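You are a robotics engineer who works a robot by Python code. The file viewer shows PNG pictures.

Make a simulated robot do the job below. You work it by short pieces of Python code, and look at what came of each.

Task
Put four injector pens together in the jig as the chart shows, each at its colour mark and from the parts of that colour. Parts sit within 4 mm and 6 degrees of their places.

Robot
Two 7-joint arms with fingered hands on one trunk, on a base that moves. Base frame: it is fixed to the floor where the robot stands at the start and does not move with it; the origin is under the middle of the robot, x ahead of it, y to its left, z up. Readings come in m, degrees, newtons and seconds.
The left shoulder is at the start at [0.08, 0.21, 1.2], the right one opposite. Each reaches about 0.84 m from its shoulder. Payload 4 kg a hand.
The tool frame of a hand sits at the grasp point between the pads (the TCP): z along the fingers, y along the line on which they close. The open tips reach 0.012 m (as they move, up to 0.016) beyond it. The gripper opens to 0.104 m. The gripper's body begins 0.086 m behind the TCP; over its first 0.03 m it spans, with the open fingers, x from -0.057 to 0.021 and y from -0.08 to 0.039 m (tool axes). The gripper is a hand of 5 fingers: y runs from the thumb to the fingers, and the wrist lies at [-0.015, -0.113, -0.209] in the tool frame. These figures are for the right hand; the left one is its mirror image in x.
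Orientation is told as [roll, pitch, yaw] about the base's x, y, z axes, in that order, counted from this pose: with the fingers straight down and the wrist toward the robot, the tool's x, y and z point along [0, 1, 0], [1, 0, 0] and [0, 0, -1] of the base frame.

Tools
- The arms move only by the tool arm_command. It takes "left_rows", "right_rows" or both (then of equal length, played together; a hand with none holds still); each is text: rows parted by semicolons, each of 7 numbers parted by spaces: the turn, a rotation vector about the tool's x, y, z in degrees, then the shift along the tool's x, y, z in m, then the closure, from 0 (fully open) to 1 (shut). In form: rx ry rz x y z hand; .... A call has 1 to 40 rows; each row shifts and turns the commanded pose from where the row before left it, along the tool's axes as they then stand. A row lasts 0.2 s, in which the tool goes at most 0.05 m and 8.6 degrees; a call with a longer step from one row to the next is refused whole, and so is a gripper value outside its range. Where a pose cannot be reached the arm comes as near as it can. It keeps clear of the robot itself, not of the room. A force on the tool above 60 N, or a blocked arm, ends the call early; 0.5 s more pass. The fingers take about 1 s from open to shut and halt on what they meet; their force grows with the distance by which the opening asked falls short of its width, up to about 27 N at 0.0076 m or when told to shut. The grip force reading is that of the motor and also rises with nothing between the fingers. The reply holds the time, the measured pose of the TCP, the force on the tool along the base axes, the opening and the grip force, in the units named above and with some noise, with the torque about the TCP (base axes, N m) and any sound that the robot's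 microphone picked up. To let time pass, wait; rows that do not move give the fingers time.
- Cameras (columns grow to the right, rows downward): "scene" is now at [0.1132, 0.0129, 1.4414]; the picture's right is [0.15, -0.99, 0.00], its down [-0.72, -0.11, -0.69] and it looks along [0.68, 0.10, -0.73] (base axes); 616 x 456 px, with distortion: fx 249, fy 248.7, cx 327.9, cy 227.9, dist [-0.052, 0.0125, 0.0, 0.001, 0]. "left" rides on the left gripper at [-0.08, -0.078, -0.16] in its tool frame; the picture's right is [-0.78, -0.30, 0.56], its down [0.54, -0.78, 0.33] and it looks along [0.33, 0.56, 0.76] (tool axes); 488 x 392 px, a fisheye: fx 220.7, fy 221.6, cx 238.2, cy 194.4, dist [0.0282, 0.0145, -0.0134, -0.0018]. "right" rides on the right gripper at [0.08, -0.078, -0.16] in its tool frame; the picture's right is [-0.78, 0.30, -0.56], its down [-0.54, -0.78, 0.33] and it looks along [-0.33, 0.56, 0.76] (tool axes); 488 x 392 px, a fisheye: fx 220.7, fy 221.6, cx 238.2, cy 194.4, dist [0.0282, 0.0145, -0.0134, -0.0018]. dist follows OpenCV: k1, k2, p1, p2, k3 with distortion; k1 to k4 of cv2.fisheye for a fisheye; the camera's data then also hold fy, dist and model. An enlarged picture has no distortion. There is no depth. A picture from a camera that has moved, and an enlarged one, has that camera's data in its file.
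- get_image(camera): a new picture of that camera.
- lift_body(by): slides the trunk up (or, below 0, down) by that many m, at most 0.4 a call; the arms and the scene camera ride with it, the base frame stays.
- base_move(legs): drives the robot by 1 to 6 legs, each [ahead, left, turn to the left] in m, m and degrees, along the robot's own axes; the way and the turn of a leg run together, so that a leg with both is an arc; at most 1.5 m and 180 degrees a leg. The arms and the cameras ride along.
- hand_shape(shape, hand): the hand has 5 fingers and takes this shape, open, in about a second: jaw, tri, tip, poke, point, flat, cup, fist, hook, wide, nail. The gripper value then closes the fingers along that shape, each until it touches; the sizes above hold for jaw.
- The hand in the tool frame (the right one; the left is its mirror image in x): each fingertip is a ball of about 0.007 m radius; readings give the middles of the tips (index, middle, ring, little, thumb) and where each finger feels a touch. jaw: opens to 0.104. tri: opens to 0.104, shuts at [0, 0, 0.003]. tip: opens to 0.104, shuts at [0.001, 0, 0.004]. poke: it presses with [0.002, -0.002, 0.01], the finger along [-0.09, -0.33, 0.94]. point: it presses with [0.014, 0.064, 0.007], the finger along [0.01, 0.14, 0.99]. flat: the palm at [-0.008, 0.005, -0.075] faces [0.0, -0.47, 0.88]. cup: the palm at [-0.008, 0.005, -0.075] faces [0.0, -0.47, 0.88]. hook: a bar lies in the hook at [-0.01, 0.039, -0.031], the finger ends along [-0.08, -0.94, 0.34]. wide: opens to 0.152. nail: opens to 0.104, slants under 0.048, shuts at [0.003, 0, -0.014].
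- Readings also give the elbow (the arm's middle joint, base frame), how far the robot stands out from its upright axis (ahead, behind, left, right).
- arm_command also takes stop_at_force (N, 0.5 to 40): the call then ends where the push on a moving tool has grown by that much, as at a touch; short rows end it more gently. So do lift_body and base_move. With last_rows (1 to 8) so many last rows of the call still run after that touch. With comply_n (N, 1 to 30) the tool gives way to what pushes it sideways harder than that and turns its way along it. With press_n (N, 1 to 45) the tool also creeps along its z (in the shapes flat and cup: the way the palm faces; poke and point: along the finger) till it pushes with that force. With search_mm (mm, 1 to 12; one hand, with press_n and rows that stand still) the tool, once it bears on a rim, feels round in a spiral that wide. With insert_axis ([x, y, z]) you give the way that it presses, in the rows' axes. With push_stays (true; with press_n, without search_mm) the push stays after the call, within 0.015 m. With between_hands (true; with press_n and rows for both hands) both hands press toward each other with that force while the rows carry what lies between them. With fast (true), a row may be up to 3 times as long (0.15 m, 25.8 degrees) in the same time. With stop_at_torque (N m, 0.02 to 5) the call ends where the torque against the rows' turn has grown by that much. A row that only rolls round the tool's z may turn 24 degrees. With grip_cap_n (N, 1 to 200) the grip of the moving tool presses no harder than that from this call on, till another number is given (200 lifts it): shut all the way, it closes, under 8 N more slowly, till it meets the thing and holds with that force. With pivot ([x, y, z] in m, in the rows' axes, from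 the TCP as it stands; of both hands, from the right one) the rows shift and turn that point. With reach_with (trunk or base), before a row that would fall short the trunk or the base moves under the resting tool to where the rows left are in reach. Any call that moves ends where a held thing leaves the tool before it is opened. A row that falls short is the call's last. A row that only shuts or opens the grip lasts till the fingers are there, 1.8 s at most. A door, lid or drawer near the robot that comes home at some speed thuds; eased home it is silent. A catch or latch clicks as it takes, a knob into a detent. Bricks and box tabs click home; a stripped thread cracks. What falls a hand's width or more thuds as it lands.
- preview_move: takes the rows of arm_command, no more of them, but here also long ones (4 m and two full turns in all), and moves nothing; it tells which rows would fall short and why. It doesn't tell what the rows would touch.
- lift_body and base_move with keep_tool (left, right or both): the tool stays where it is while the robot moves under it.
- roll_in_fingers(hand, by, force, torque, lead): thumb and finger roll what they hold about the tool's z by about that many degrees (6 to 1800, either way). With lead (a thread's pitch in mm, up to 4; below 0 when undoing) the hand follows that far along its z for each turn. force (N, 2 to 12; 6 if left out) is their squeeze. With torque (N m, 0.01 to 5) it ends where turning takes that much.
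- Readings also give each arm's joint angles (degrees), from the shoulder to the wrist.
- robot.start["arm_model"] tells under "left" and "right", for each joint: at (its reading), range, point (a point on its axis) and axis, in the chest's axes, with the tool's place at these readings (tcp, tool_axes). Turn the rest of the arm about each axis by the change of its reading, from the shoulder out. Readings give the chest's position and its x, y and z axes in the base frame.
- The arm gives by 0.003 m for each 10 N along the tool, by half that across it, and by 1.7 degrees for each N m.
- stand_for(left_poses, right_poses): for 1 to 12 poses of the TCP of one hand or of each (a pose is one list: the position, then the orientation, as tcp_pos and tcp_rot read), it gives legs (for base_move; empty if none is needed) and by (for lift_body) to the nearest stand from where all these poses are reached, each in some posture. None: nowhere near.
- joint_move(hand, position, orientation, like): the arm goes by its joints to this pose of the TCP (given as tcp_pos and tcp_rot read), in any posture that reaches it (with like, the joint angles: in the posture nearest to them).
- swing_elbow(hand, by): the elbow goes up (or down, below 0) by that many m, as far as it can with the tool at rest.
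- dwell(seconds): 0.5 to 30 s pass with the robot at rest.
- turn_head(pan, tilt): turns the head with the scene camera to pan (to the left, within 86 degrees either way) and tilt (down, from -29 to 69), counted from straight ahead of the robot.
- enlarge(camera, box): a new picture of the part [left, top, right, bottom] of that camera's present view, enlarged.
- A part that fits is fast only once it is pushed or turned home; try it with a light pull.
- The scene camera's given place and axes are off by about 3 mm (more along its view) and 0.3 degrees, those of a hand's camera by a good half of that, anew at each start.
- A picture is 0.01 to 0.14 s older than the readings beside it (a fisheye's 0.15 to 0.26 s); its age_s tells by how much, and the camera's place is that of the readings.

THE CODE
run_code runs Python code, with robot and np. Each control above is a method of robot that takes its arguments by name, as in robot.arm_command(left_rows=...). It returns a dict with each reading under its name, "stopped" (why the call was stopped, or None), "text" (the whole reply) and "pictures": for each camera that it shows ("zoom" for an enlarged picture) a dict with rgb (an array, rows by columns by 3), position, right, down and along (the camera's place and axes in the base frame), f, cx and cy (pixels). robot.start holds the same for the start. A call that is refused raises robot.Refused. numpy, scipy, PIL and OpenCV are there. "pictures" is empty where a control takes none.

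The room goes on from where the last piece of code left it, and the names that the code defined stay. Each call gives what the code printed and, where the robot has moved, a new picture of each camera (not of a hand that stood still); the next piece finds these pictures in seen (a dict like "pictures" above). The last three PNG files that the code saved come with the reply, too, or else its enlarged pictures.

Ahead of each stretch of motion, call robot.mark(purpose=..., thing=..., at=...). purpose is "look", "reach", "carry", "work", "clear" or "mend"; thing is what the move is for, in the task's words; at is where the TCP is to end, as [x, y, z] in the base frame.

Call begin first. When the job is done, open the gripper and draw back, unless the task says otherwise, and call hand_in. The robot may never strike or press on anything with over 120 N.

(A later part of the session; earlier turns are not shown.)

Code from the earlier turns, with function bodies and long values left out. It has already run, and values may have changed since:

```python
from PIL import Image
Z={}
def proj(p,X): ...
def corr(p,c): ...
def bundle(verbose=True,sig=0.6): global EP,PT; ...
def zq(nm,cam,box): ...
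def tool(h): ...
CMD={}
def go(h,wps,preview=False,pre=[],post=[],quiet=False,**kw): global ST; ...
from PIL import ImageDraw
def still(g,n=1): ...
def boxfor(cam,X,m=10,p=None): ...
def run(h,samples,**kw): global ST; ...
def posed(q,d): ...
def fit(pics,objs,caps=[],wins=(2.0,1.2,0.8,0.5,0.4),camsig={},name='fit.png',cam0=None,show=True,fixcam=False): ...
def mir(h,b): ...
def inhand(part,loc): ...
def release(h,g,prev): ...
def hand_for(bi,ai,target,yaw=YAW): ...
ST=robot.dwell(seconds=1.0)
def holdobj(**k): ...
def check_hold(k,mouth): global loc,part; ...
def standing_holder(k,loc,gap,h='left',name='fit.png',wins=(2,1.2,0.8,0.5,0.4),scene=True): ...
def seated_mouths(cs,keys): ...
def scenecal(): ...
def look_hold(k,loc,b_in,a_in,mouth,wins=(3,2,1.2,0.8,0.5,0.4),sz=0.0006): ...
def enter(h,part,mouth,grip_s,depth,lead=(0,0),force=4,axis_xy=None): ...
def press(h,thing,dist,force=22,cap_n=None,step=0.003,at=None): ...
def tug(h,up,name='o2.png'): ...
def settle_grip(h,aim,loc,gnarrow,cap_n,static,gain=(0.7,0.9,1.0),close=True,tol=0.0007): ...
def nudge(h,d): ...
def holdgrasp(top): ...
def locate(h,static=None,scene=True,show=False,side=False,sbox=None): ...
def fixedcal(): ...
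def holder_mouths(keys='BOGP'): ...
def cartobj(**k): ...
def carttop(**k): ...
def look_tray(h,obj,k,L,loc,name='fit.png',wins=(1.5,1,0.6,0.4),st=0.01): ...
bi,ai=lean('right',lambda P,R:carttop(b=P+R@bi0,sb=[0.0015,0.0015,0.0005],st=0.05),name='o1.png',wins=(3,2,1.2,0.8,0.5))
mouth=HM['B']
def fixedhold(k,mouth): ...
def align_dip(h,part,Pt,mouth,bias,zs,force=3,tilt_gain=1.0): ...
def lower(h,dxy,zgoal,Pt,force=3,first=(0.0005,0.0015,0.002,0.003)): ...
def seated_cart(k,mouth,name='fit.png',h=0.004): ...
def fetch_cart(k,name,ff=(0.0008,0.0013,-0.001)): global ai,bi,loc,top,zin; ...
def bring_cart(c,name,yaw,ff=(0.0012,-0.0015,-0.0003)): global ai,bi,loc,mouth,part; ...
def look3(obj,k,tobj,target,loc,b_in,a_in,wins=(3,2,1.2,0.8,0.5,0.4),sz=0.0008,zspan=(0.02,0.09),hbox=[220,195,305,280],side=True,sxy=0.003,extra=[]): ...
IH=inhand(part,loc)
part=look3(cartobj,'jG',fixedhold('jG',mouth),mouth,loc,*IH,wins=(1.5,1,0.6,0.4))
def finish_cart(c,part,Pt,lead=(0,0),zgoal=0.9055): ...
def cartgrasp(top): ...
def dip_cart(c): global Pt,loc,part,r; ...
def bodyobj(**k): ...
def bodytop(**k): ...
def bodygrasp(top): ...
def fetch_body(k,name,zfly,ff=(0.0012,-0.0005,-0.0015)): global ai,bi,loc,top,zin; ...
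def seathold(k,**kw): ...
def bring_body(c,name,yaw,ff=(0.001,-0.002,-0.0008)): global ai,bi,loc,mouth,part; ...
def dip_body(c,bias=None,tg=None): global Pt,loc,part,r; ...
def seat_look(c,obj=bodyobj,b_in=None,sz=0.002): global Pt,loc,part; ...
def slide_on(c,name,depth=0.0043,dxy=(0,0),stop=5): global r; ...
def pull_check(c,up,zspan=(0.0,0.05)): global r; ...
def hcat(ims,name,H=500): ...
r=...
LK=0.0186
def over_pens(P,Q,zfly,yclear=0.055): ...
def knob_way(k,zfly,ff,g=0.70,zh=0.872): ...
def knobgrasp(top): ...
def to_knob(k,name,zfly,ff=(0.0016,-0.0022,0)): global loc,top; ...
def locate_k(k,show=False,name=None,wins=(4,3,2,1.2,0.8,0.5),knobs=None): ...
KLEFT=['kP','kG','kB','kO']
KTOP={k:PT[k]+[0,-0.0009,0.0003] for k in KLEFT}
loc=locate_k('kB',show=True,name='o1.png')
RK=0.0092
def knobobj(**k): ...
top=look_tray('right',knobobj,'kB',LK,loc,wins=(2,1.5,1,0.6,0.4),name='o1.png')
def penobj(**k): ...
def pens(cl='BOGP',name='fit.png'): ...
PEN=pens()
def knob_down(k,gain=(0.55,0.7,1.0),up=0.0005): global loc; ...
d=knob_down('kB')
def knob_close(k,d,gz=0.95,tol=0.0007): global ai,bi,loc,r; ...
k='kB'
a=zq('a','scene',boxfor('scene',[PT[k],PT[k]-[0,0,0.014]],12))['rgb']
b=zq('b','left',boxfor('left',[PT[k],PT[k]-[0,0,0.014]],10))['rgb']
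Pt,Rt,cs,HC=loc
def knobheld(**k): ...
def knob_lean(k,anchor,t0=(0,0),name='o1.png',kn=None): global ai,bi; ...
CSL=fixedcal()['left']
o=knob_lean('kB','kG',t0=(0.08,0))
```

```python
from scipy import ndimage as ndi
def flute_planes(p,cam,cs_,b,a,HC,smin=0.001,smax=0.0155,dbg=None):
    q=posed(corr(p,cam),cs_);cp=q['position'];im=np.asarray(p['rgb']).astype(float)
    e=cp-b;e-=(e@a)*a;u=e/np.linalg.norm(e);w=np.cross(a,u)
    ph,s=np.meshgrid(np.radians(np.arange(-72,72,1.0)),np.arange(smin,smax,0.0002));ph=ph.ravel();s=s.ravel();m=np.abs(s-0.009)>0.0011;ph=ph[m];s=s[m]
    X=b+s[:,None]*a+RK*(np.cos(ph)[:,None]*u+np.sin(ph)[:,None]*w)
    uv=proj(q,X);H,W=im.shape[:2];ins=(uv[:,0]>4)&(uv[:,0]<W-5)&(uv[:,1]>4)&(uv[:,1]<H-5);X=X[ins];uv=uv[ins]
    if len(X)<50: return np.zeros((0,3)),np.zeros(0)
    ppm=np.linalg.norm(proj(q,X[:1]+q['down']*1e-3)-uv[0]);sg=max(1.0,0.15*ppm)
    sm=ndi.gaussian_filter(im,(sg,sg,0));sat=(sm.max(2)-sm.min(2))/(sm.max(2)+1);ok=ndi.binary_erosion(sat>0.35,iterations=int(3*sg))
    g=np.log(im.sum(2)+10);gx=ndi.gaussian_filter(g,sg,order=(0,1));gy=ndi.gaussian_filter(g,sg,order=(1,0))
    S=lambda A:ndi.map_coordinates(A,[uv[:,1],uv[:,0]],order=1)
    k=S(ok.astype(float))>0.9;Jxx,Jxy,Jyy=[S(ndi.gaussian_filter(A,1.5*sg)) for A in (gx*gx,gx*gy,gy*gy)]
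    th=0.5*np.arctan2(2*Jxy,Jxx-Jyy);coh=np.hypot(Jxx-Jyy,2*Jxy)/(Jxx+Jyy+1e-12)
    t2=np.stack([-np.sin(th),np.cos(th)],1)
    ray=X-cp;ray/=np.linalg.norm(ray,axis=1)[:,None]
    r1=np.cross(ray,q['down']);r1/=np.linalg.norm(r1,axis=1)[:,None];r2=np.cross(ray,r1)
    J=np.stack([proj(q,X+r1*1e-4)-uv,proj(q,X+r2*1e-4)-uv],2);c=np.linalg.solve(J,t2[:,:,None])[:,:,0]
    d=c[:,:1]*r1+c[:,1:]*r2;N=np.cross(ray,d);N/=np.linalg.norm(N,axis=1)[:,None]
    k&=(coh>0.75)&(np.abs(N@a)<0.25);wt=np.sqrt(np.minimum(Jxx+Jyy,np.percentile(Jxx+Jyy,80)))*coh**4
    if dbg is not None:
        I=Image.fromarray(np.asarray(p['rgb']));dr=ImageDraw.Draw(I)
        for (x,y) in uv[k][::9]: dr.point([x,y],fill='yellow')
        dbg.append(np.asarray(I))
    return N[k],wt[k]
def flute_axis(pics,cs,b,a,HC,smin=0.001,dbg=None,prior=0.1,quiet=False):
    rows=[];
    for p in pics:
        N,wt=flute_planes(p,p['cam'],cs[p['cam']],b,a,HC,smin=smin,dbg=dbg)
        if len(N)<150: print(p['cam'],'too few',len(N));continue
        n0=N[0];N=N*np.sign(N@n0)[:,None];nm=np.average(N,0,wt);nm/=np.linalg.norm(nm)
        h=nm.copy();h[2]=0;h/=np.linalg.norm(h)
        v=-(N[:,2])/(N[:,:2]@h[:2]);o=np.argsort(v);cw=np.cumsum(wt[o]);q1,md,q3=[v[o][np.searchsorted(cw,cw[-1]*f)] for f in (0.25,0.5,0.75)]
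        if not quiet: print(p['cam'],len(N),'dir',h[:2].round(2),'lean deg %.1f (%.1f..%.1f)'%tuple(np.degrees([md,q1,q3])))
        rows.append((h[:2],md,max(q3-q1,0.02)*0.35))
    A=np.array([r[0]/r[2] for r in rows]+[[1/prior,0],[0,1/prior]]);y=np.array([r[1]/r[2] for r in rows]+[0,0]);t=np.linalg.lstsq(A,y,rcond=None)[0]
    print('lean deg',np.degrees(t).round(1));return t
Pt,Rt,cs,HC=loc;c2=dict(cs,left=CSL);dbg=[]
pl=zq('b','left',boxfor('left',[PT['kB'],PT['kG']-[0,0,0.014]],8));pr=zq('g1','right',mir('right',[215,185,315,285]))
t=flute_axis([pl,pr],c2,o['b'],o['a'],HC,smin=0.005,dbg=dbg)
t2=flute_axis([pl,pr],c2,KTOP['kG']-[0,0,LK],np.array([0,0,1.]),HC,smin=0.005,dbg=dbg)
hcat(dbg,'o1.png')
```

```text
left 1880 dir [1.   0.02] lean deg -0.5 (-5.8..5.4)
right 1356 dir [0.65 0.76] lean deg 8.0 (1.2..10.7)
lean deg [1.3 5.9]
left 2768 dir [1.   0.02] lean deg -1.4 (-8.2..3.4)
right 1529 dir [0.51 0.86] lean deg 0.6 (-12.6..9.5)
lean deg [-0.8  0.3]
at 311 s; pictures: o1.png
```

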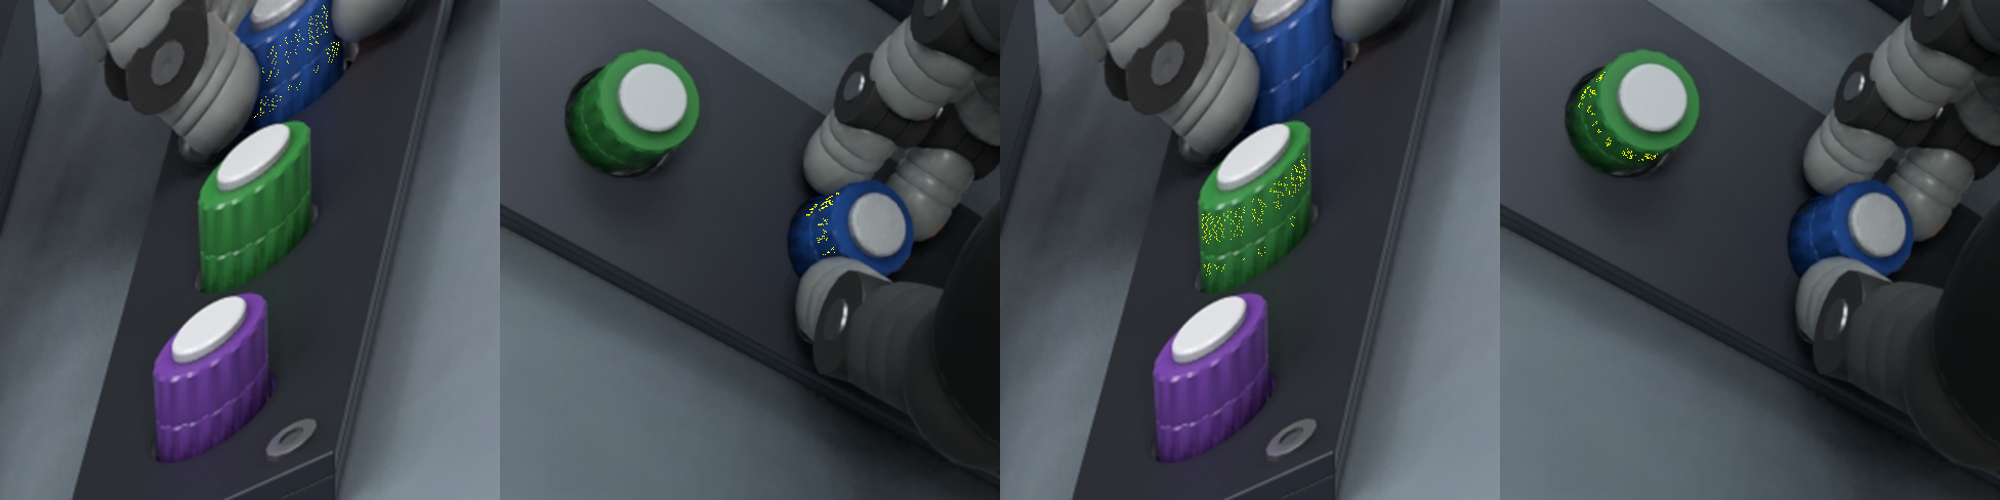

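```python
def knobfull(**k):
    o=knobobj(**k);o['spec']=o['spec'][:2]+[('sil',RK,0.001,0.016),o['spec'][3],('arc',RK-0.0002,0.0003,-80,80)];o['modes']=[1]*5;return o
def fixedpen(c): return dict(PEN[c],sb=None,col='cyan',name='pen')
def look_knob(c,b_in,a_in,wins=(3,2,1.2,0.8,0.5,0.4),sz=0.0012,st=0.06,freepen=False,sxy=0.002):
    global loc,part,Pt,penfit
    loc=locate('right',side=True);Pt,Rt,cs,HC=loc;a=Rt@np.array(a_in);X=[stub-[0,0,0.03],stub+[0,0,0.026]]
    pics=[zq('m1','right',mir('right',[214,196,290,272])),zq('m2','scene',boxfor('scene',X,10)),zq('m3','left',boxfor('left',X,8))]
    pen=dict(PEN[c],sb=[0.0004,0.0004,0.001],st=0.015,col='cyan',name='pen') if freepen else fixedpen(c)
    o,c2=fit(pics,[knobfull(b=Pt+Rt@np.array(b_in),t=a[:2]/a[2],sb=[sxy,sxy,sz],st=st),pen],HC,wins=wins,cam0=cs,camsig={'right':0.0005,'scene':0.0001,'left':0.0002})
    part=o[0];penfit=o[1];sb_=o[1]['b']+0.076*o[1]['a']
    print('offset to stub top mm',((part['b']-sb_)*1000).round(2),'bottom in tool',Rt.T@(part['b']-Pt),'axis in tool',np.degrees(Rt.T@part['a'])[:2])
def bring_knob(c,name,yaw,ff=(0.002,-0.0028,-0.001),zfly=0.996,hover=0.007):
    global stub,mouth
    stub=PEN[c]['b']+0.076*PEN[c]['a'];mouth=stub
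    tg,rpy=hand_for(bi,ai,stub+[0,0,hover]+ff,yaw=yaw);P=CMD['right'][0]
    q=over_pens(P,tg,zfly,0.035)
    wp=[dict(p=P+[0,0,0.04],v=0.12,b=0.025),dict(p=q,b=0.03),dict(p=[tg[0],tg[1],zfly],rpy=rpy,b=0.009),dict(p=tg,v=0.06)]
    robot.mark(purpose='carry',thing=name,at=[float(tg[0]),float(tg[1]),0.972])
    go('right',wp,post=still(1.0,3));print(np.array(ST['right_fingertips'])[[0,1,4]].tolist())
    look_knob(c,bi,ai)
bi=np.array([-0.001,-0.0005,0.0167]);ai=np.array([0.0,0.05,-1]);ai/=np.linalg.norm(ai)
bring_knob('B','blue knob',15)
```

```text
t 315.3 tcp_pos=[0.6492, 0.3208, 0.9858] tcp_rot=[0.2, -2.7, 14.9] contact_force=[0.5, -0.9, 0.2] width=0.0098 gripper_force=12.1
    right_mean force: [-0.12, 0.19, -0.09]
    right_touch: [[0.0066, 0.0065, 0.0042], [-0.0059, 0.0076, 0.0038], -, -, [0.0004, -0.0086, 0.0027]]
[[0.0088, 0.0113, 0.0038], [-0.0097, 0.0113, 0.0028], [-0.0005, -0.0138, 0.0029]]
t 315.3 true [0.6469 0.3217 0.9856] true-cmd mm [-3.18  3.08  0.31] rep-cmd [-1.8  2.6 -0.8] rpy [ 0.25 -2.77 14.76]
knob b [0.6471 0.3215 0.9698] tilt deg [-1.17  0.73] sd mm [0.18 0.12 0.15]
cam {'left': [-0.4, -0.1, -0.9, -1.2, 0.2, 1.0], 'right': [-1.3, 0.5, 0.5, 0.9, -0.2, -0.7], 'scene': [-0.7, -0.1, 0.4, -0.1, -0.1, 0.3]} inl r:knob 66/76 r:pen 141/157 s:knob 22/22 s:pen 135/138 l:knob 65/66 l:pen 102/111
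offset to stub top mm [-1.52  1.02  7.16] bottom in tool [-0.0003 -0.0006  0.0158] axis in tool [1.2552 1.8214]
at 315 s; pictures: scene, right, fit.png
```

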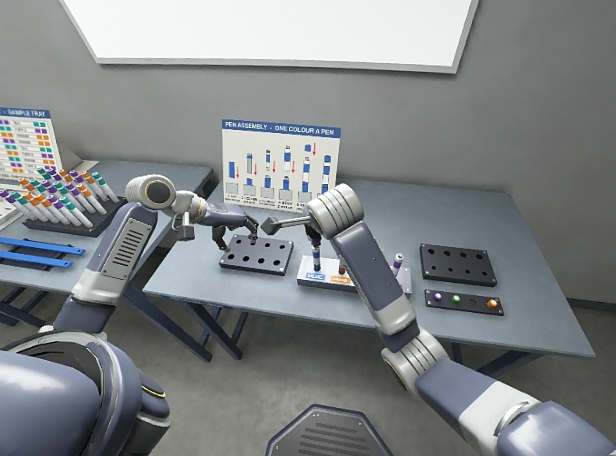

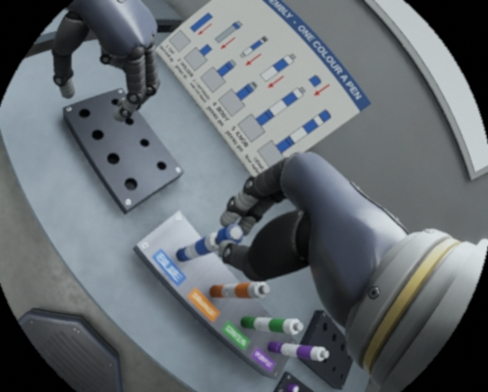

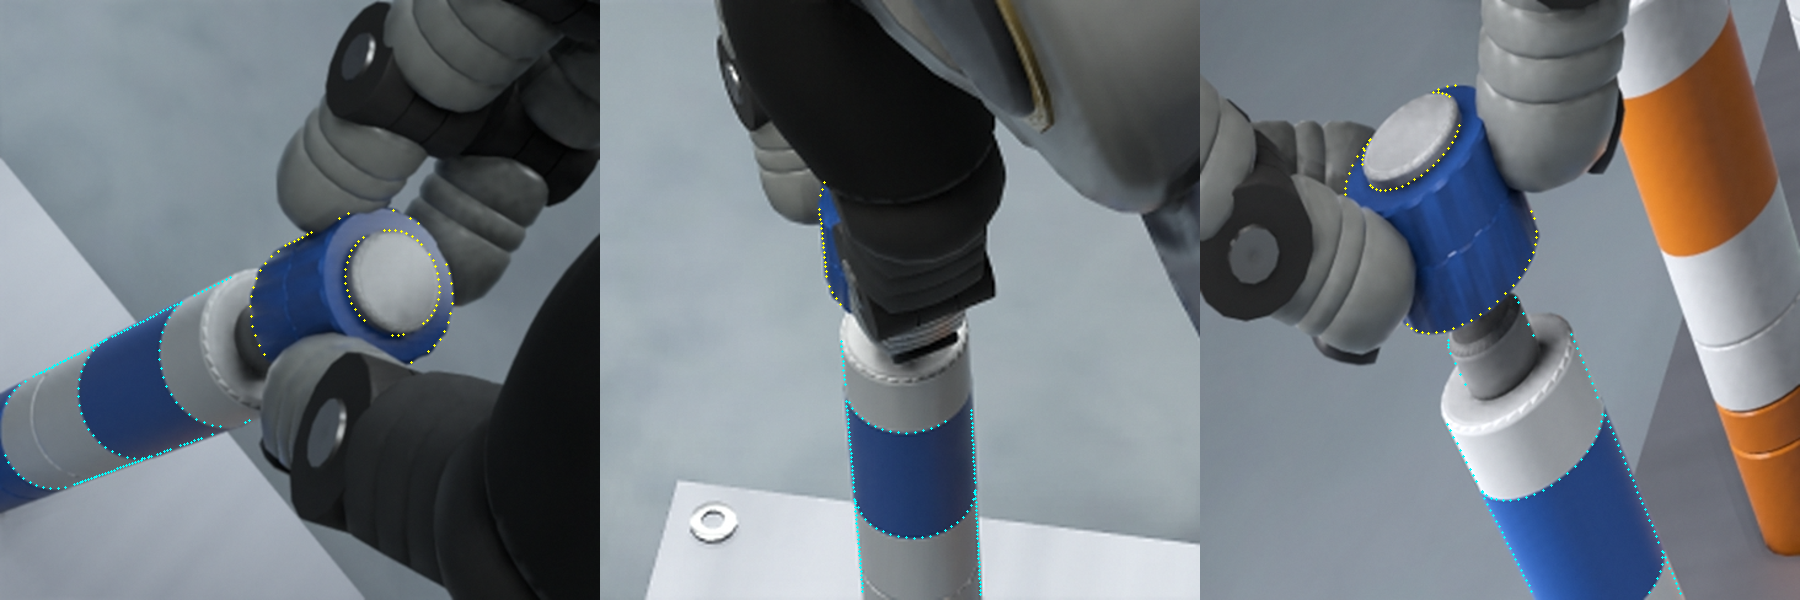

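```python
def dip_knob(c,bias=None,tg=None):
    global r,IH
    IH=inhand(part,loc);off=part['b']-stub
    if bias is None: bias=np.sign(off[:2])*np.minimum(np.abs(off[:2])*0.4,0.0007)
    r=align_dip('right',part,loc[0],stub,bias,[0.0045,0.0028,0.002],tilt_gain=(0.9 if np.linalg.norm(part['t'])>0.02 else 0) if tg is None else tg)
    look_knob(c,*IH,wins=(2,1.5,1,0.6,0.4),sz=0.0006,st=0.02,sxy=0.001)
dip_knob('B')
```

```text
cmd step mm [ 1.2  -0.79 -2.66] rpy [ 0.91 -2.01 14.96]
t 317.1 tcp_pos=[0.6497, 0.3184, 0.9804] tcp_rot=[0.8, -2.0, 14.8] contact_force=[0.1, 0.2, -0.2] width=0.0098 gripper_force=12.4
    right_mean force: [-0.47, 0.18, 0.03]
    right_touch: [[0.0066, 0.0067, 0.0041], [-0.0065, 0.0071, 0.0036], -, -, [0.0001, -0.0092, 0.0035]]
t 317.1 true [0.6487 0.3191 0.9806] true-cmd mm [-2.56  1.29  0.47] rep-cmd [-2.   1.5 -0.9] rpy [ 0.84 -2.03 14.69]
knob b [0.6486 0.319  0.9651] tilt deg [-0.32  0.4 ] sd mm [0.16 0.11 0.14]
cam {'left': [-0.3, 0.1, -1.0, -1.0, 0.1, 1.0], 'right': [-0.5, -0.3, 0.8, 0.3, -0.5, 0.3], 'scene': [-0.7, -0.1, 0.4, -0.2, -0.0, 0.3]} inl r:knob 71/79 r:pen 127/157 s:knob 28/28 s:pen 130/132 l:knob 56/61 l:pen 94/104
offset to stub top mm [-0.03 -1.54  2.47] bottom in tool [-0.0003 -0.0007  0.0155] axis in tool [1.3062 1.8238]
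at 317 s; pictures: scene, right, fit.png
```

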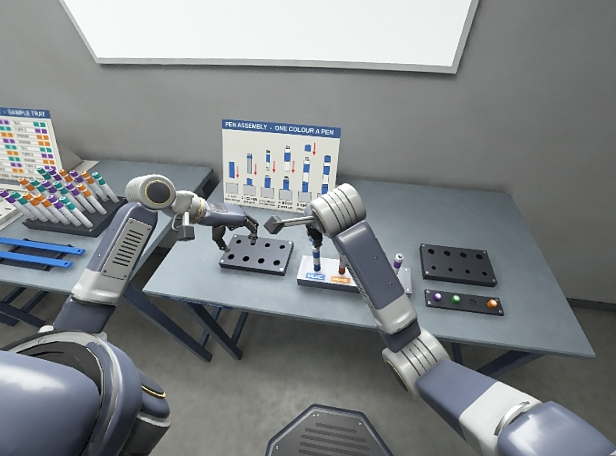

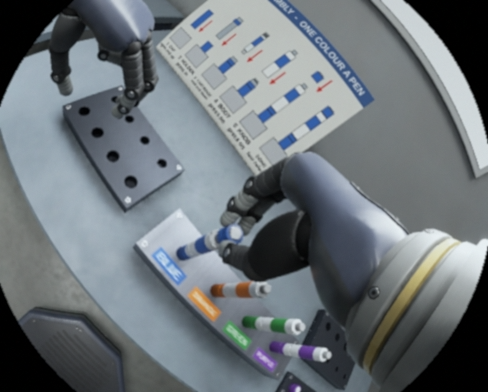

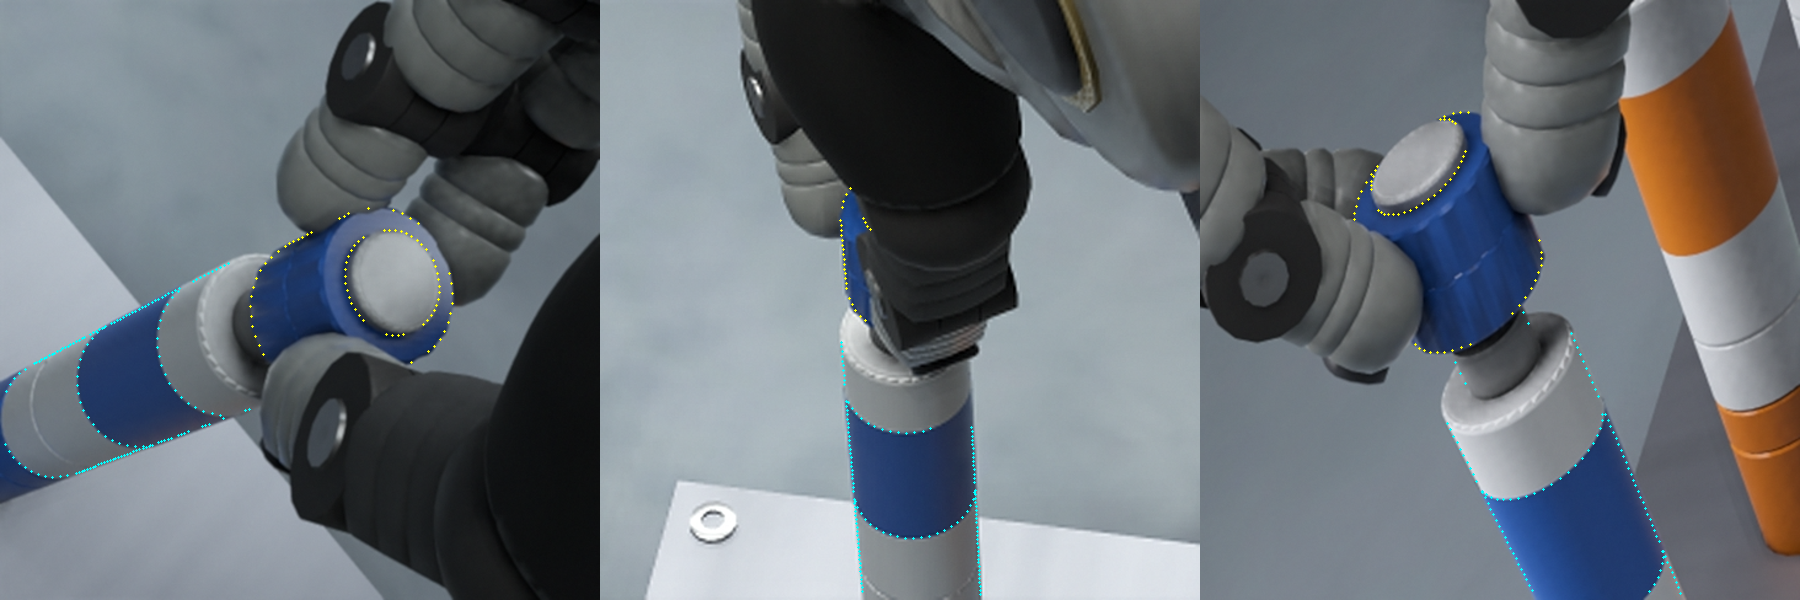

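```python
def knob_on(c,dxy,depth=0.0045,stop=4):
    global r,IH
    IH=inhand(part,loc);P,R=CMD['right'];d=np.array([dxy[0],dxy[1],0]);h0=part['b'][2]-stub[2]
    zs=[(0.9,min(h0,max(h0-0.0005,0.0015))),(1,min(h0,0.0011)),(1,0.0),(1,-0.0015),(1,-0.003)]+[(1,-depth)]*3
    if np.linalg.norm(d)<0.0003: zs=zs[1:]
    r=run('right',[(P+d*f+[0,0,z-h0],R,1.0) for f,z in zs],stop_at_force=stop)
    if r['stopped']: CMD['right']=(np.array([P[0]+d[0],P[1]+d[1],tool('right')[0][2]]),R)
    look_knob(c,*IH,wins=(2,1.5,1,0.6,0.4),sz=0.0012,st=0.03,sxy=0.001,freepen=True)
knob_on('B',(0,0.0007))
```

```text
t 319.0 tcp_pos=[0.6488, 0.3191, 0.9748] tcp_rot=[0.8, -2.0, 14.8] contact_force=[-0.3, 0.5, 1.0] width=0.0099 gripper_force=12.1
    right_mean force: [-0.29, -0.18, 0.2]
    right_touch: [[0.0059, 0.0063, 0.0042], [-0.0064, 0.0074, 0.0038], -, -, [0.0007, -0.0093, 0.0033]]
t 319.0 true [0.648  0.3204 0.9747] true-cmd mm [-3.25  1.9   1.55] rep-cmd [-1.7  1.6  2.2] rpy [ 0.82 -1.96 14.7 ]
knob b [0.6476 0.3203 0.9596] tilt deg [-0.27  0.39] sd mm [0.3  0.26 0.36]
pen b [0.6484 0.3203 0.8871] tilt deg [-0.35  0.45] sd mm [0.27 0.27 0.42]
cam {'left': [-0.3, -0.0, -1.0, -1.6, 0.0, 1.1], 'right': [-1.4, 0.1, -1.1, 0.6, -0.4, 0.2], 'scene': [-0.7, -0.1, 0.4, 0.1, -0.2, 0.6]} inl r:knob 68/80 r:pen 161/166 s:knob 26/28 s:pen 113/120 l:knob 59/69 l:pen 92/100
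offset to stub top mm [-0.24 -0.61 -3.49] bottom in tool [-0.0002 -0.0009  0.0151] axis in tool [1.2668 1.7922]
at 319 s; pictures: scene, right, fit.png
```

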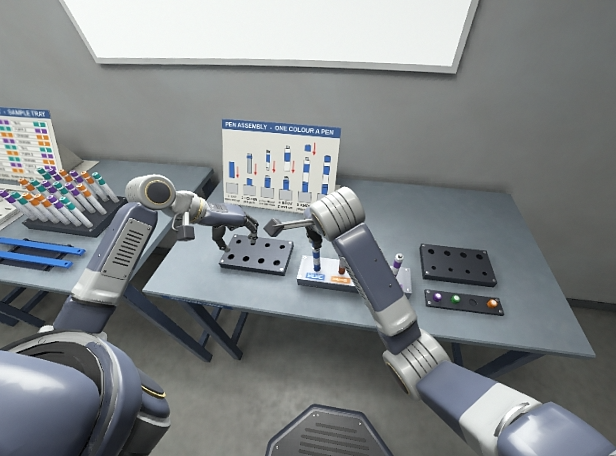

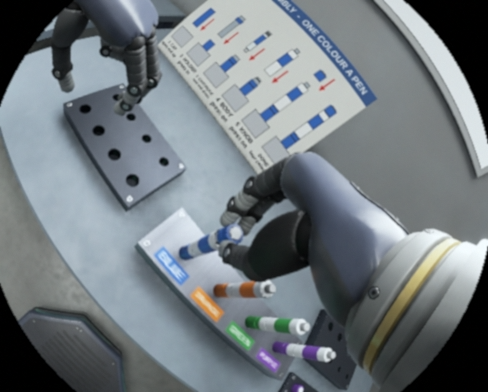

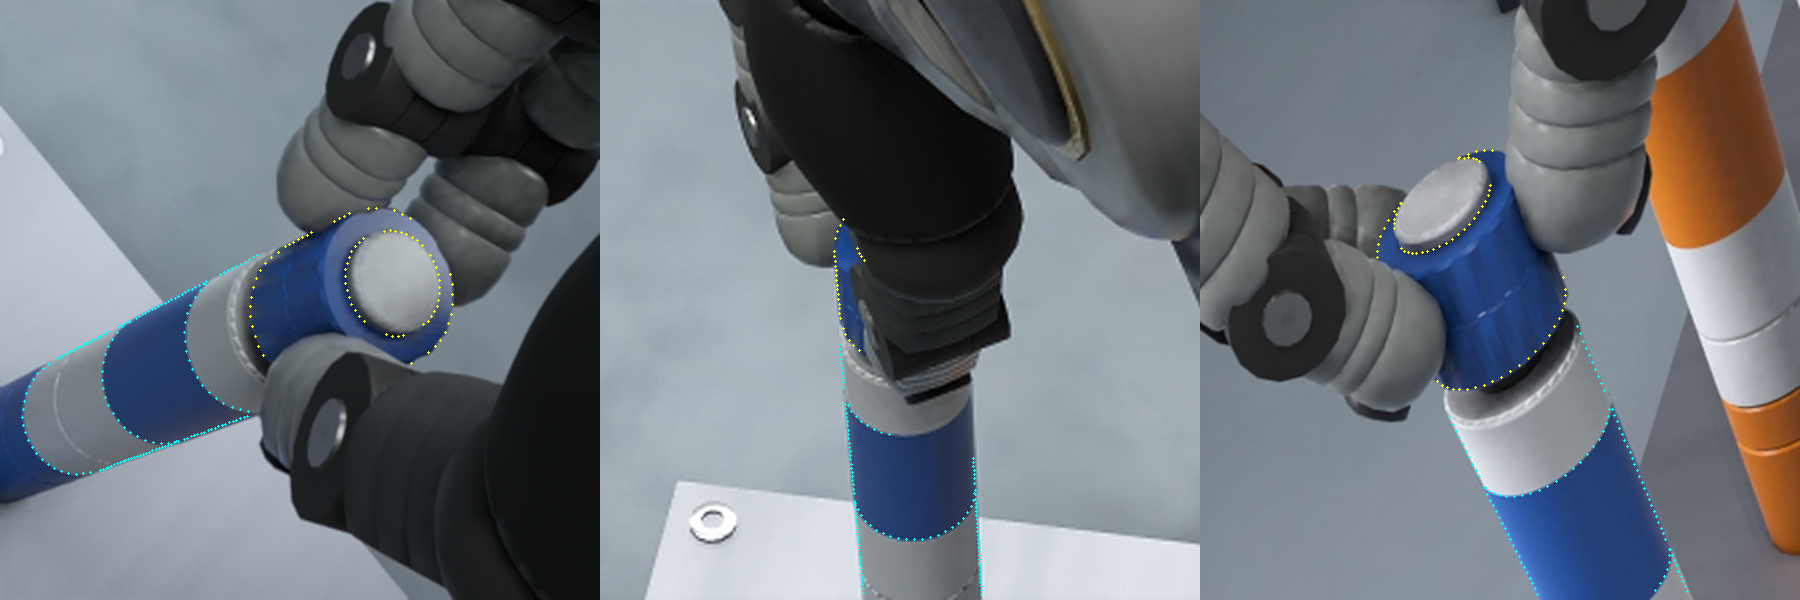

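```python
def knob_press(c,name,extra=0.0048):
    global r,IH
    gap=part['b'][2]-(stub[2]-0.008);print('gap',gap);IH=inhand(part,loc)
    r=press('right',name,gap+extra)
    look_knob(c,*IH,wins=(2.5,1.5,1,0.6,0.4),sz=0.002,st=0.04,sxy=0.0015,freepen=True)
knob_press('B','blue knob')
```

```text
gap 0.004993371873901586
t 320.9 tcp_pos=[0.6502, 0.3182, 0.9705] tcp_rot=[1.0, -2.4, 14.7] contact_force=[-0.3, -0.2, 8.7] width=0.0111 gripper_force=11.7
    right_mean force: [-0.56, 0.03, 7.69]
    right_touch: [[0.0068, 0.0074, 0.0041], [-0.0066, 0.0076, 0.0045], -, -, [-0.0004, -0.0092, 0.0027]]
    heard: snap
tips [[0.0089, 0.0097, 0.0042], [-0.0084, 0.0111, 0.0034], [-0.0005, -0.0138, 0.0029]]
t 320.9 true [0.6488 0.3194 0.9694] true-cmd mm [-2.46  0.94  6.02] rep-cmd [-2.1  1.1  6.9] rpy [ 0.99 -2.39 14.71]
knob b [0.6483 0.3196 0.9554] tilt deg [-0.67 -0.16] sd mm [0.33 0.28 0.38]
pen b [0.6484 0.3201 0.8869] tilt deg [-0.21 -0.18] sd mm [0.28 0.27 0.43]
cam {'left': [-0.2, -0.0, -1.0, -2.0, 0.3, 1.0], 'right': [-0.3, -0.1, -1.4, 0.8, -0.6, -0.3], 'scene': [-0.7, -0.1, 0.4, 0.3, -0.2, 0.8]} inl r:knob 77/84 r:pen 153/158 s:knob 22/22 s:pen 107/114 l:knob 66/68 l:pen 90/98
offset to stub top mm [ 0.23 -0.29 -7.5 ] bottom in tool [ 0.    -0.001  0.014] axis in tool [1.0006 1.7021]
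at 321 s; pictures: scene, right, fit.png
```

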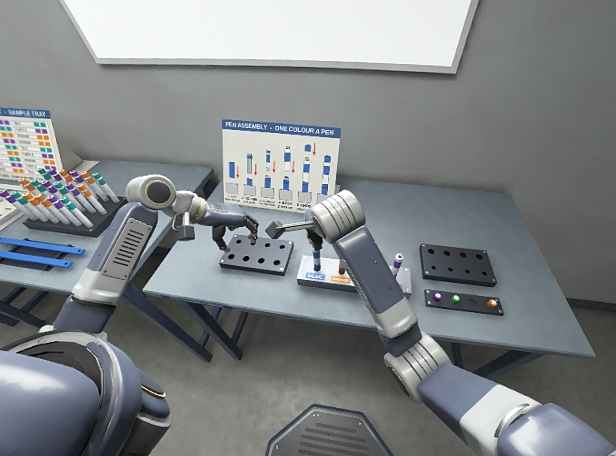

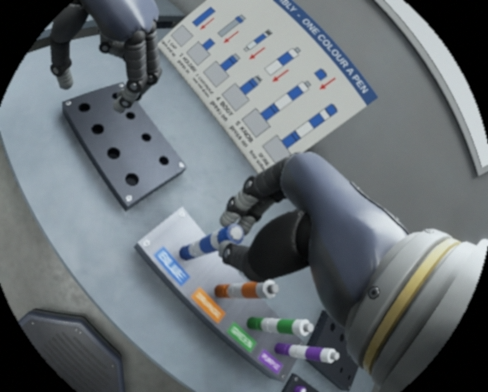

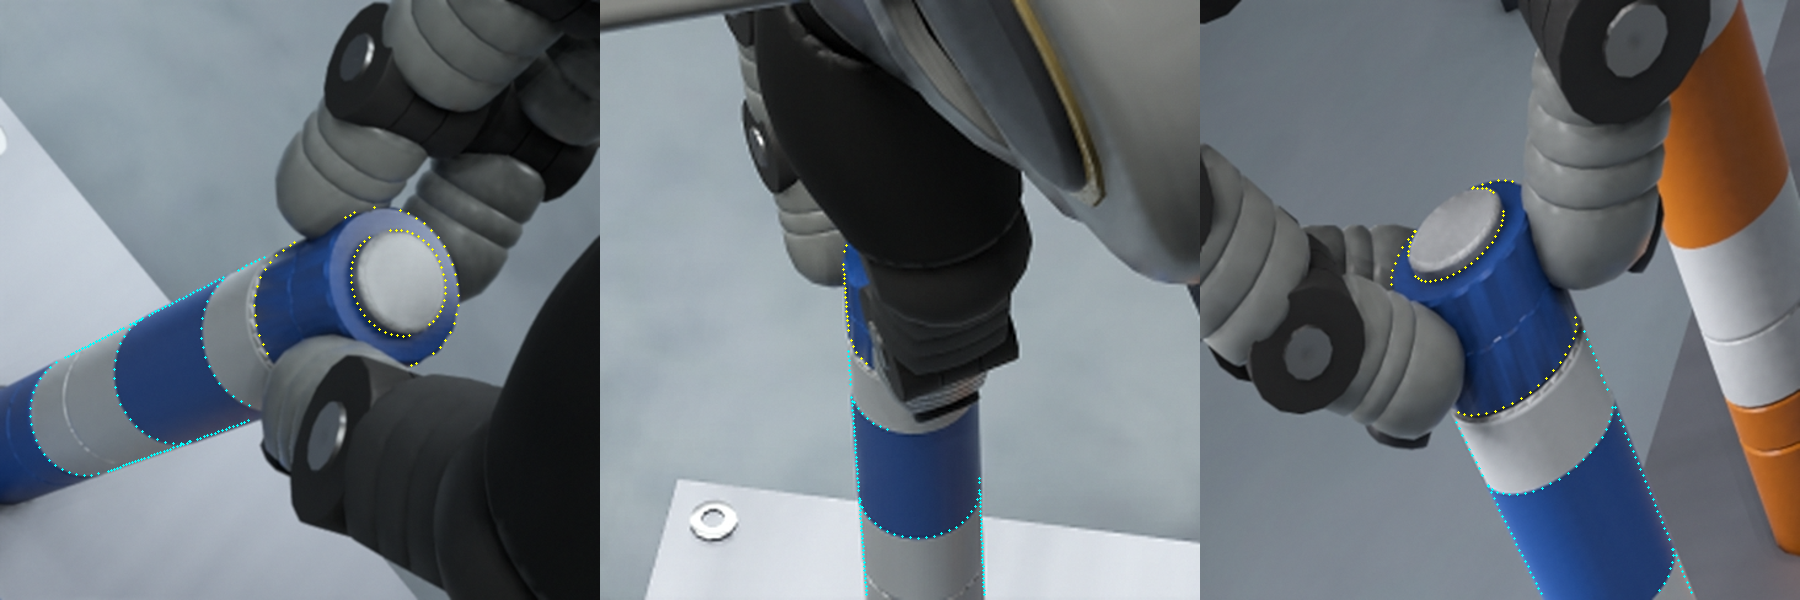

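```python
pull_check('B',0.008,zspan=(0.0,0.12))
```

```text
t 321.8 tcp_pos=[0.6484, 0.3188, 0.9735] tcp_rot=[0.8, -2.0, 14.8] contact_force=[-0.3, -0.3, -0.8] width=0.0099 gripper_force=8.0
    right_touch: [[0.0065, 0.0076, 0.0039], [-0.0066, 0.0075, 0.0043], -, -, [0.0001, -0.0091, 0.0025]]
at 322 s; pictures: scene, right, o2.png, o1.png
```

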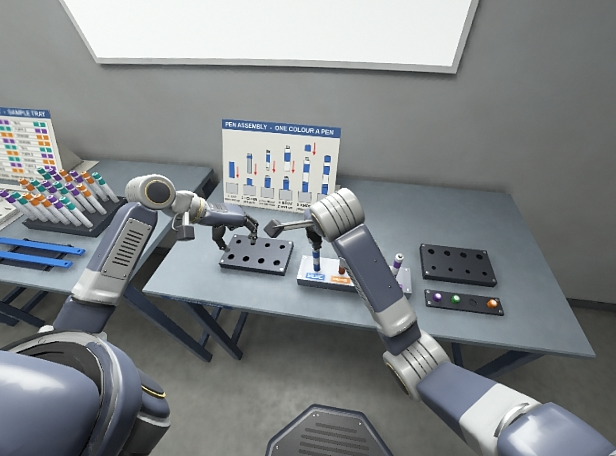

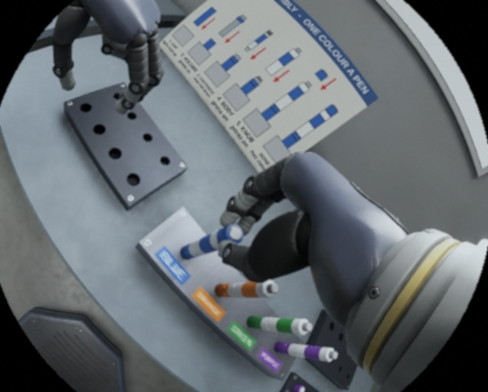

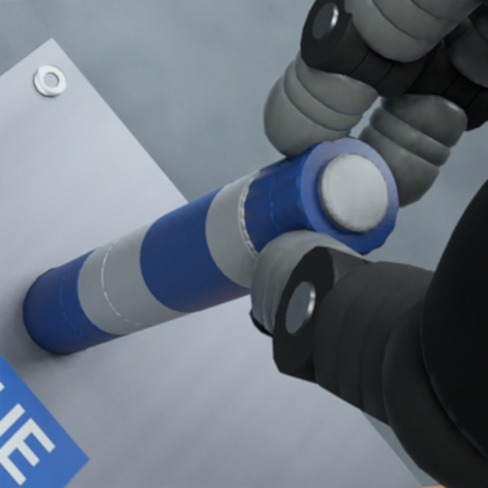

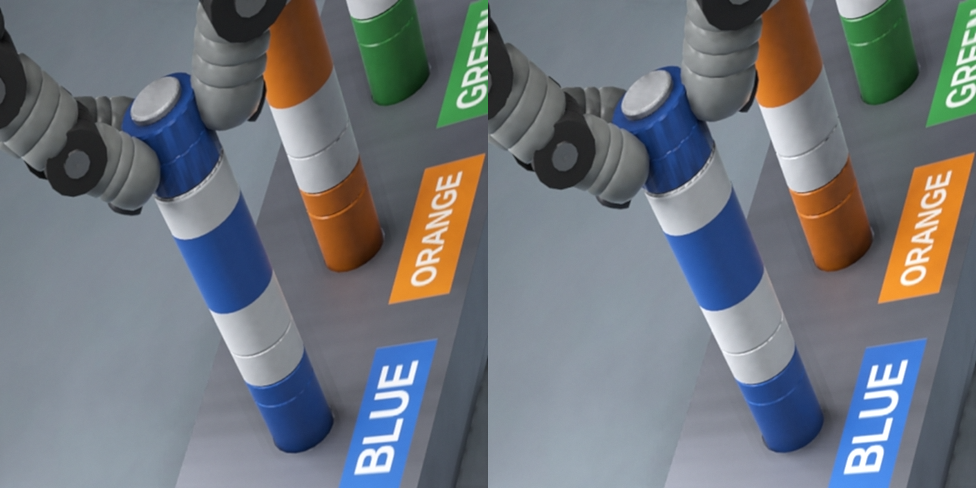

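```python
def to_knob(k,name,zfly,ff=(0.003,-0.001,0)):
    global loc,top
    robot.mark(purpose='reach',thing=name,at=[float(x) for x in knobgrasp(KTOP[k])])
    go('right',knob_way(k,zfly,np.array(ff)+[0,-0.0008,0],zh=0.866),post=still(0.70,3))
    loc=locate_k(k)
    top=look_tray('right',knobobj,k,LK,loc,wins=(2,1.5,1,0.6,0.4));print('hand minus aim',(loc[0]-knobgrasp(top))*1000)
release('right',0.70,'blue knob')
to_knob('kO','orange knob',0.999)
```

```text
t 323.4 tcp_pos=[0.6486, 0.3187, 0.9737] tcp_rot=[0.8, -2.0, 14.8] contact_force=[-0.4, 0.2, -0.3] width=0.0302 gripper_force=0.1
    right_mean force: [0.51, -0.18, -0.07]
t 327.3 tcp_pos=[0.5608, -0.1494, 0.8706] tcp_rot=[0.0, 0.2, -7.3] contact_force=[-0.9, 0.0, -0.3] width=0.0302 gripper_force=0.1
    right_mean force: [0.37, 0.19, 0.03]
t 327.3 true [ 0.5585 -0.1496  0.8706] true-cmd mm [-2.45  0.55  4.61] rep-cmd [-1.4  2.6  2.7] rpy [ 0.15  0.07 -7.3 ]
knob b [ 0.5584 -0.1495  0.8259] tilt deg [-0.18  0.06] sd mm [0.22 0.28 0.37]
 inl r:knob 39/60 s:knob 63/83
top minus map mm [ 0.3842 -1.1372 -0.0426]
hand minus aim [ 0.4627 -0.1501 27.4131]
at 327 s; pictures: scene, right, fit.png
```

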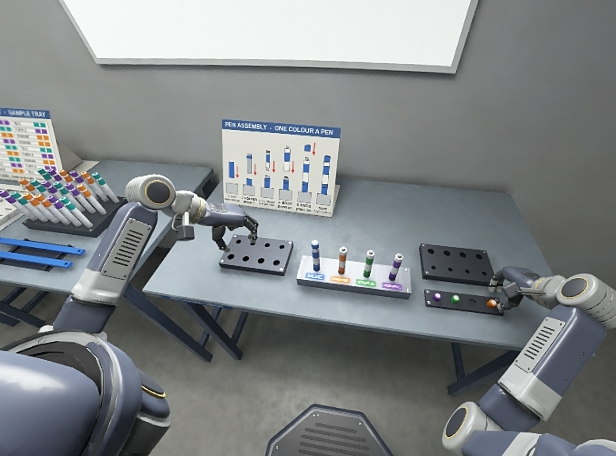

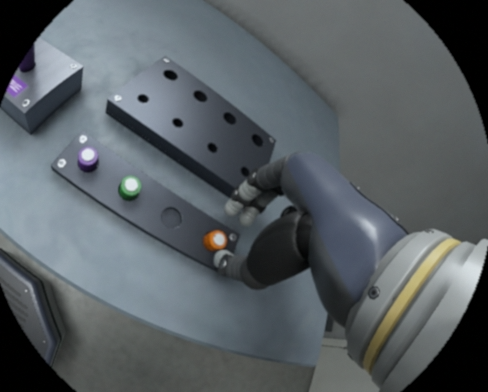

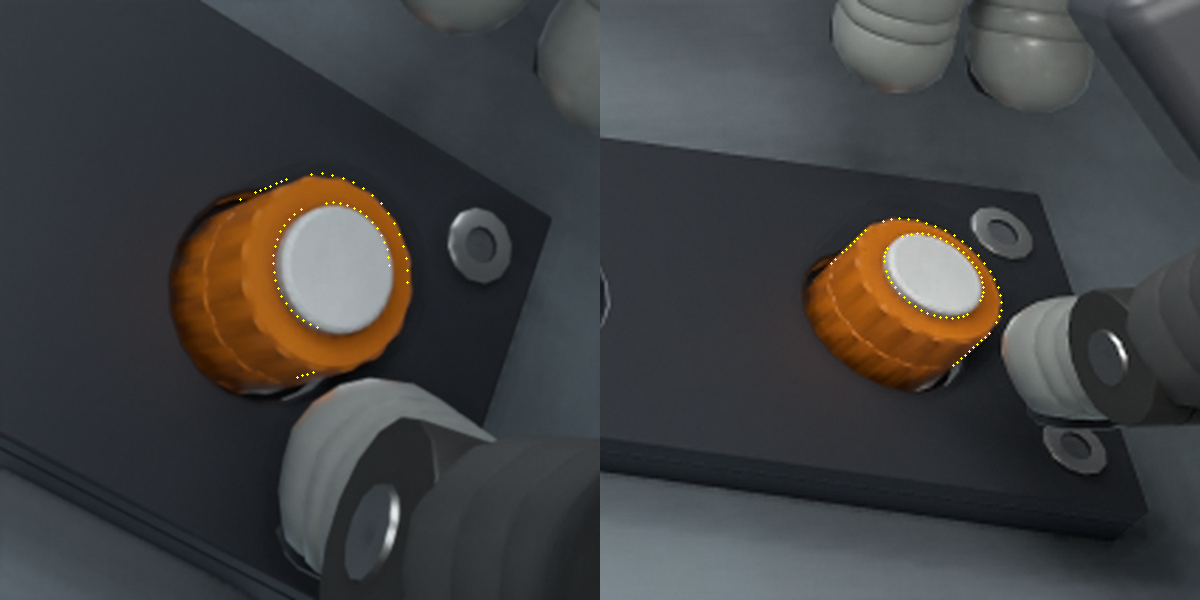

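```python
d=knob_down('kO',up=0.0012)
if np.abs(d[:2]).max()<0.002 and -0.0035<d[2]<0.001: knob_close('kO',d)
```

```text
t 328.7 tcp_pos=[0.5586, -0.1488, 0.8426] tcp_rot=[0.0, 0.1, -7.3] contact_force=[0.3, 0.5, 1.1] width=0.0203 gripper_force=0.1
    right_mean force: [-0.23, 0.39, 0.2]
t 328.7 true [ 0.5581 -0.1494  0.8428] true-cmd mm [-2.59  0.62  3.04] rep-cmd [-0.8  2.3  2.7] rpy [ 0.13  0.06 -7.28]
left to go mm [-0.06 -0.02  0.37]
t 330.0 tcp_pos=[0.5585, -0.1489, 0.8426] tcp_rot=[0.0, 0.2, -7.3] contact_force=[0.5, 0.3, 0.0] width=0.0119 gripper_force=9.8
    right_mean force: [0.13, -0.03, 0.39]
    right_touch: [[0.0057, 0.0074, 0.0038], [-0.0057, 0.0079, 0.0037], -, -, [-0.0002, -0.0092, 0.0031]]
tips [[0.0096, 0.0113, 0.0052], [-0.0082, 0.0122, 0.0048], [0.0005, -0.0138, 0.0031]]
t 330.0 true [ 0.5582 -0.1494  0.8431] true-cmd mm [-2.49  0.62  3.29] rep-cmd [-0.9  2.2  2.7] rpy [ 0.13  0.07 -7.29]
knob b [ 0.559  -0.1509  0.8259] tilt deg [0.02 0.07] sd mm [0.21 0.23 0.2 ]
 inl r:knob 48/67
bottom in tool [-0.0014  0.0009  0.0172] axis [ 0.2033 -0.0607]
at 330 s; pictures: scene, right, o1.png
```

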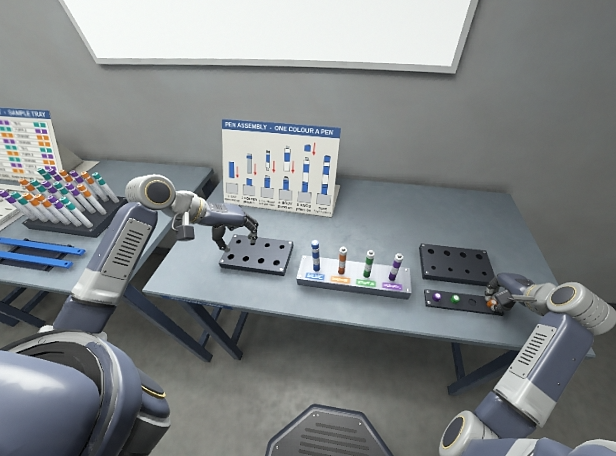

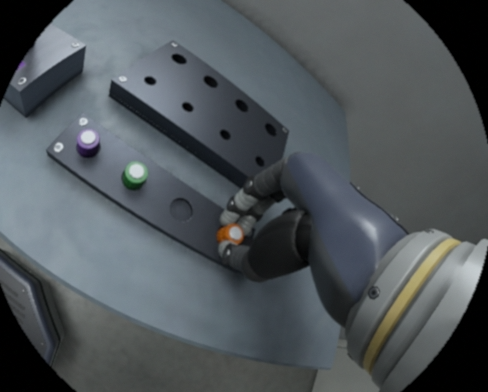

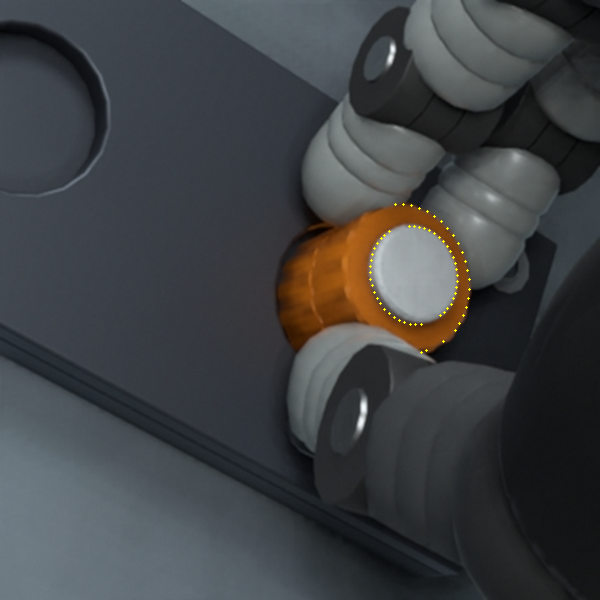

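```python
bi=np.array([-0.0003,-0.0007,0.0156]);ai=np.array([0.018,0.03,-1]);ai/=np.linalg.norm(ai)
bring_knob('O','orange knob',8,ff=(0.0027,-0.003,-0.001),hover=0.0065)
```

```text
t 333.8 tcp_pos=[0.6417, 0.2473, 0.9843] tcp_rot=[1.1, -1.3, 7.9] contact_force=[-0.1, 0.6, -0.5] width=0.0104 gripper_force=12.3
    right_mean force: [0.01, -0.17, -0.24]
    right_touch: [[0.0067, 0.0069, 0.004], [-0.0063, 0.0085, 0.0036], -, -, [-0.0004, -0.0078, 0.0028]]
[[0.0094, 0.0117, 0.0037], [-0.0086, 0.0122, 0.0031], [0.0009, -0.0137, 0.0028]]
t 333.8 true [0.641  0.249  0.9849] true-cmd mm [-1.66  2.17  1.04] rep-cmd [-0.1  2.1  0.2] rpy [ 1.14 -1.41  7.72]
knob b [0.641  0.249  0.9689] tilt deg [ 0.44 -0.52] sd mm [0.37 0.15 0.26]
cam {'left': [3.0, -0.4, -1.7, 0.5, -0.6, -1.5], 'right': [-1.5, -0.2, 0.4, -0.1, 0.6, 1.2], 'scene': [-1.3, -0.3, 1.3, -0.1, 0.1, 0.2]} inl r:knob 74/81 r:pen 151/163 s:knob 27/29 s:pen 138/142 l:knob 5/10 l:pen 12/20
offset to stub top mm [ 1.32 -0.77  6.2 ] bottom in tool [-0.0003 -0.0003  0.0159] axis in tool [0.555  1.7804]
at 334 s; pictures: scene, right, fit.png
```

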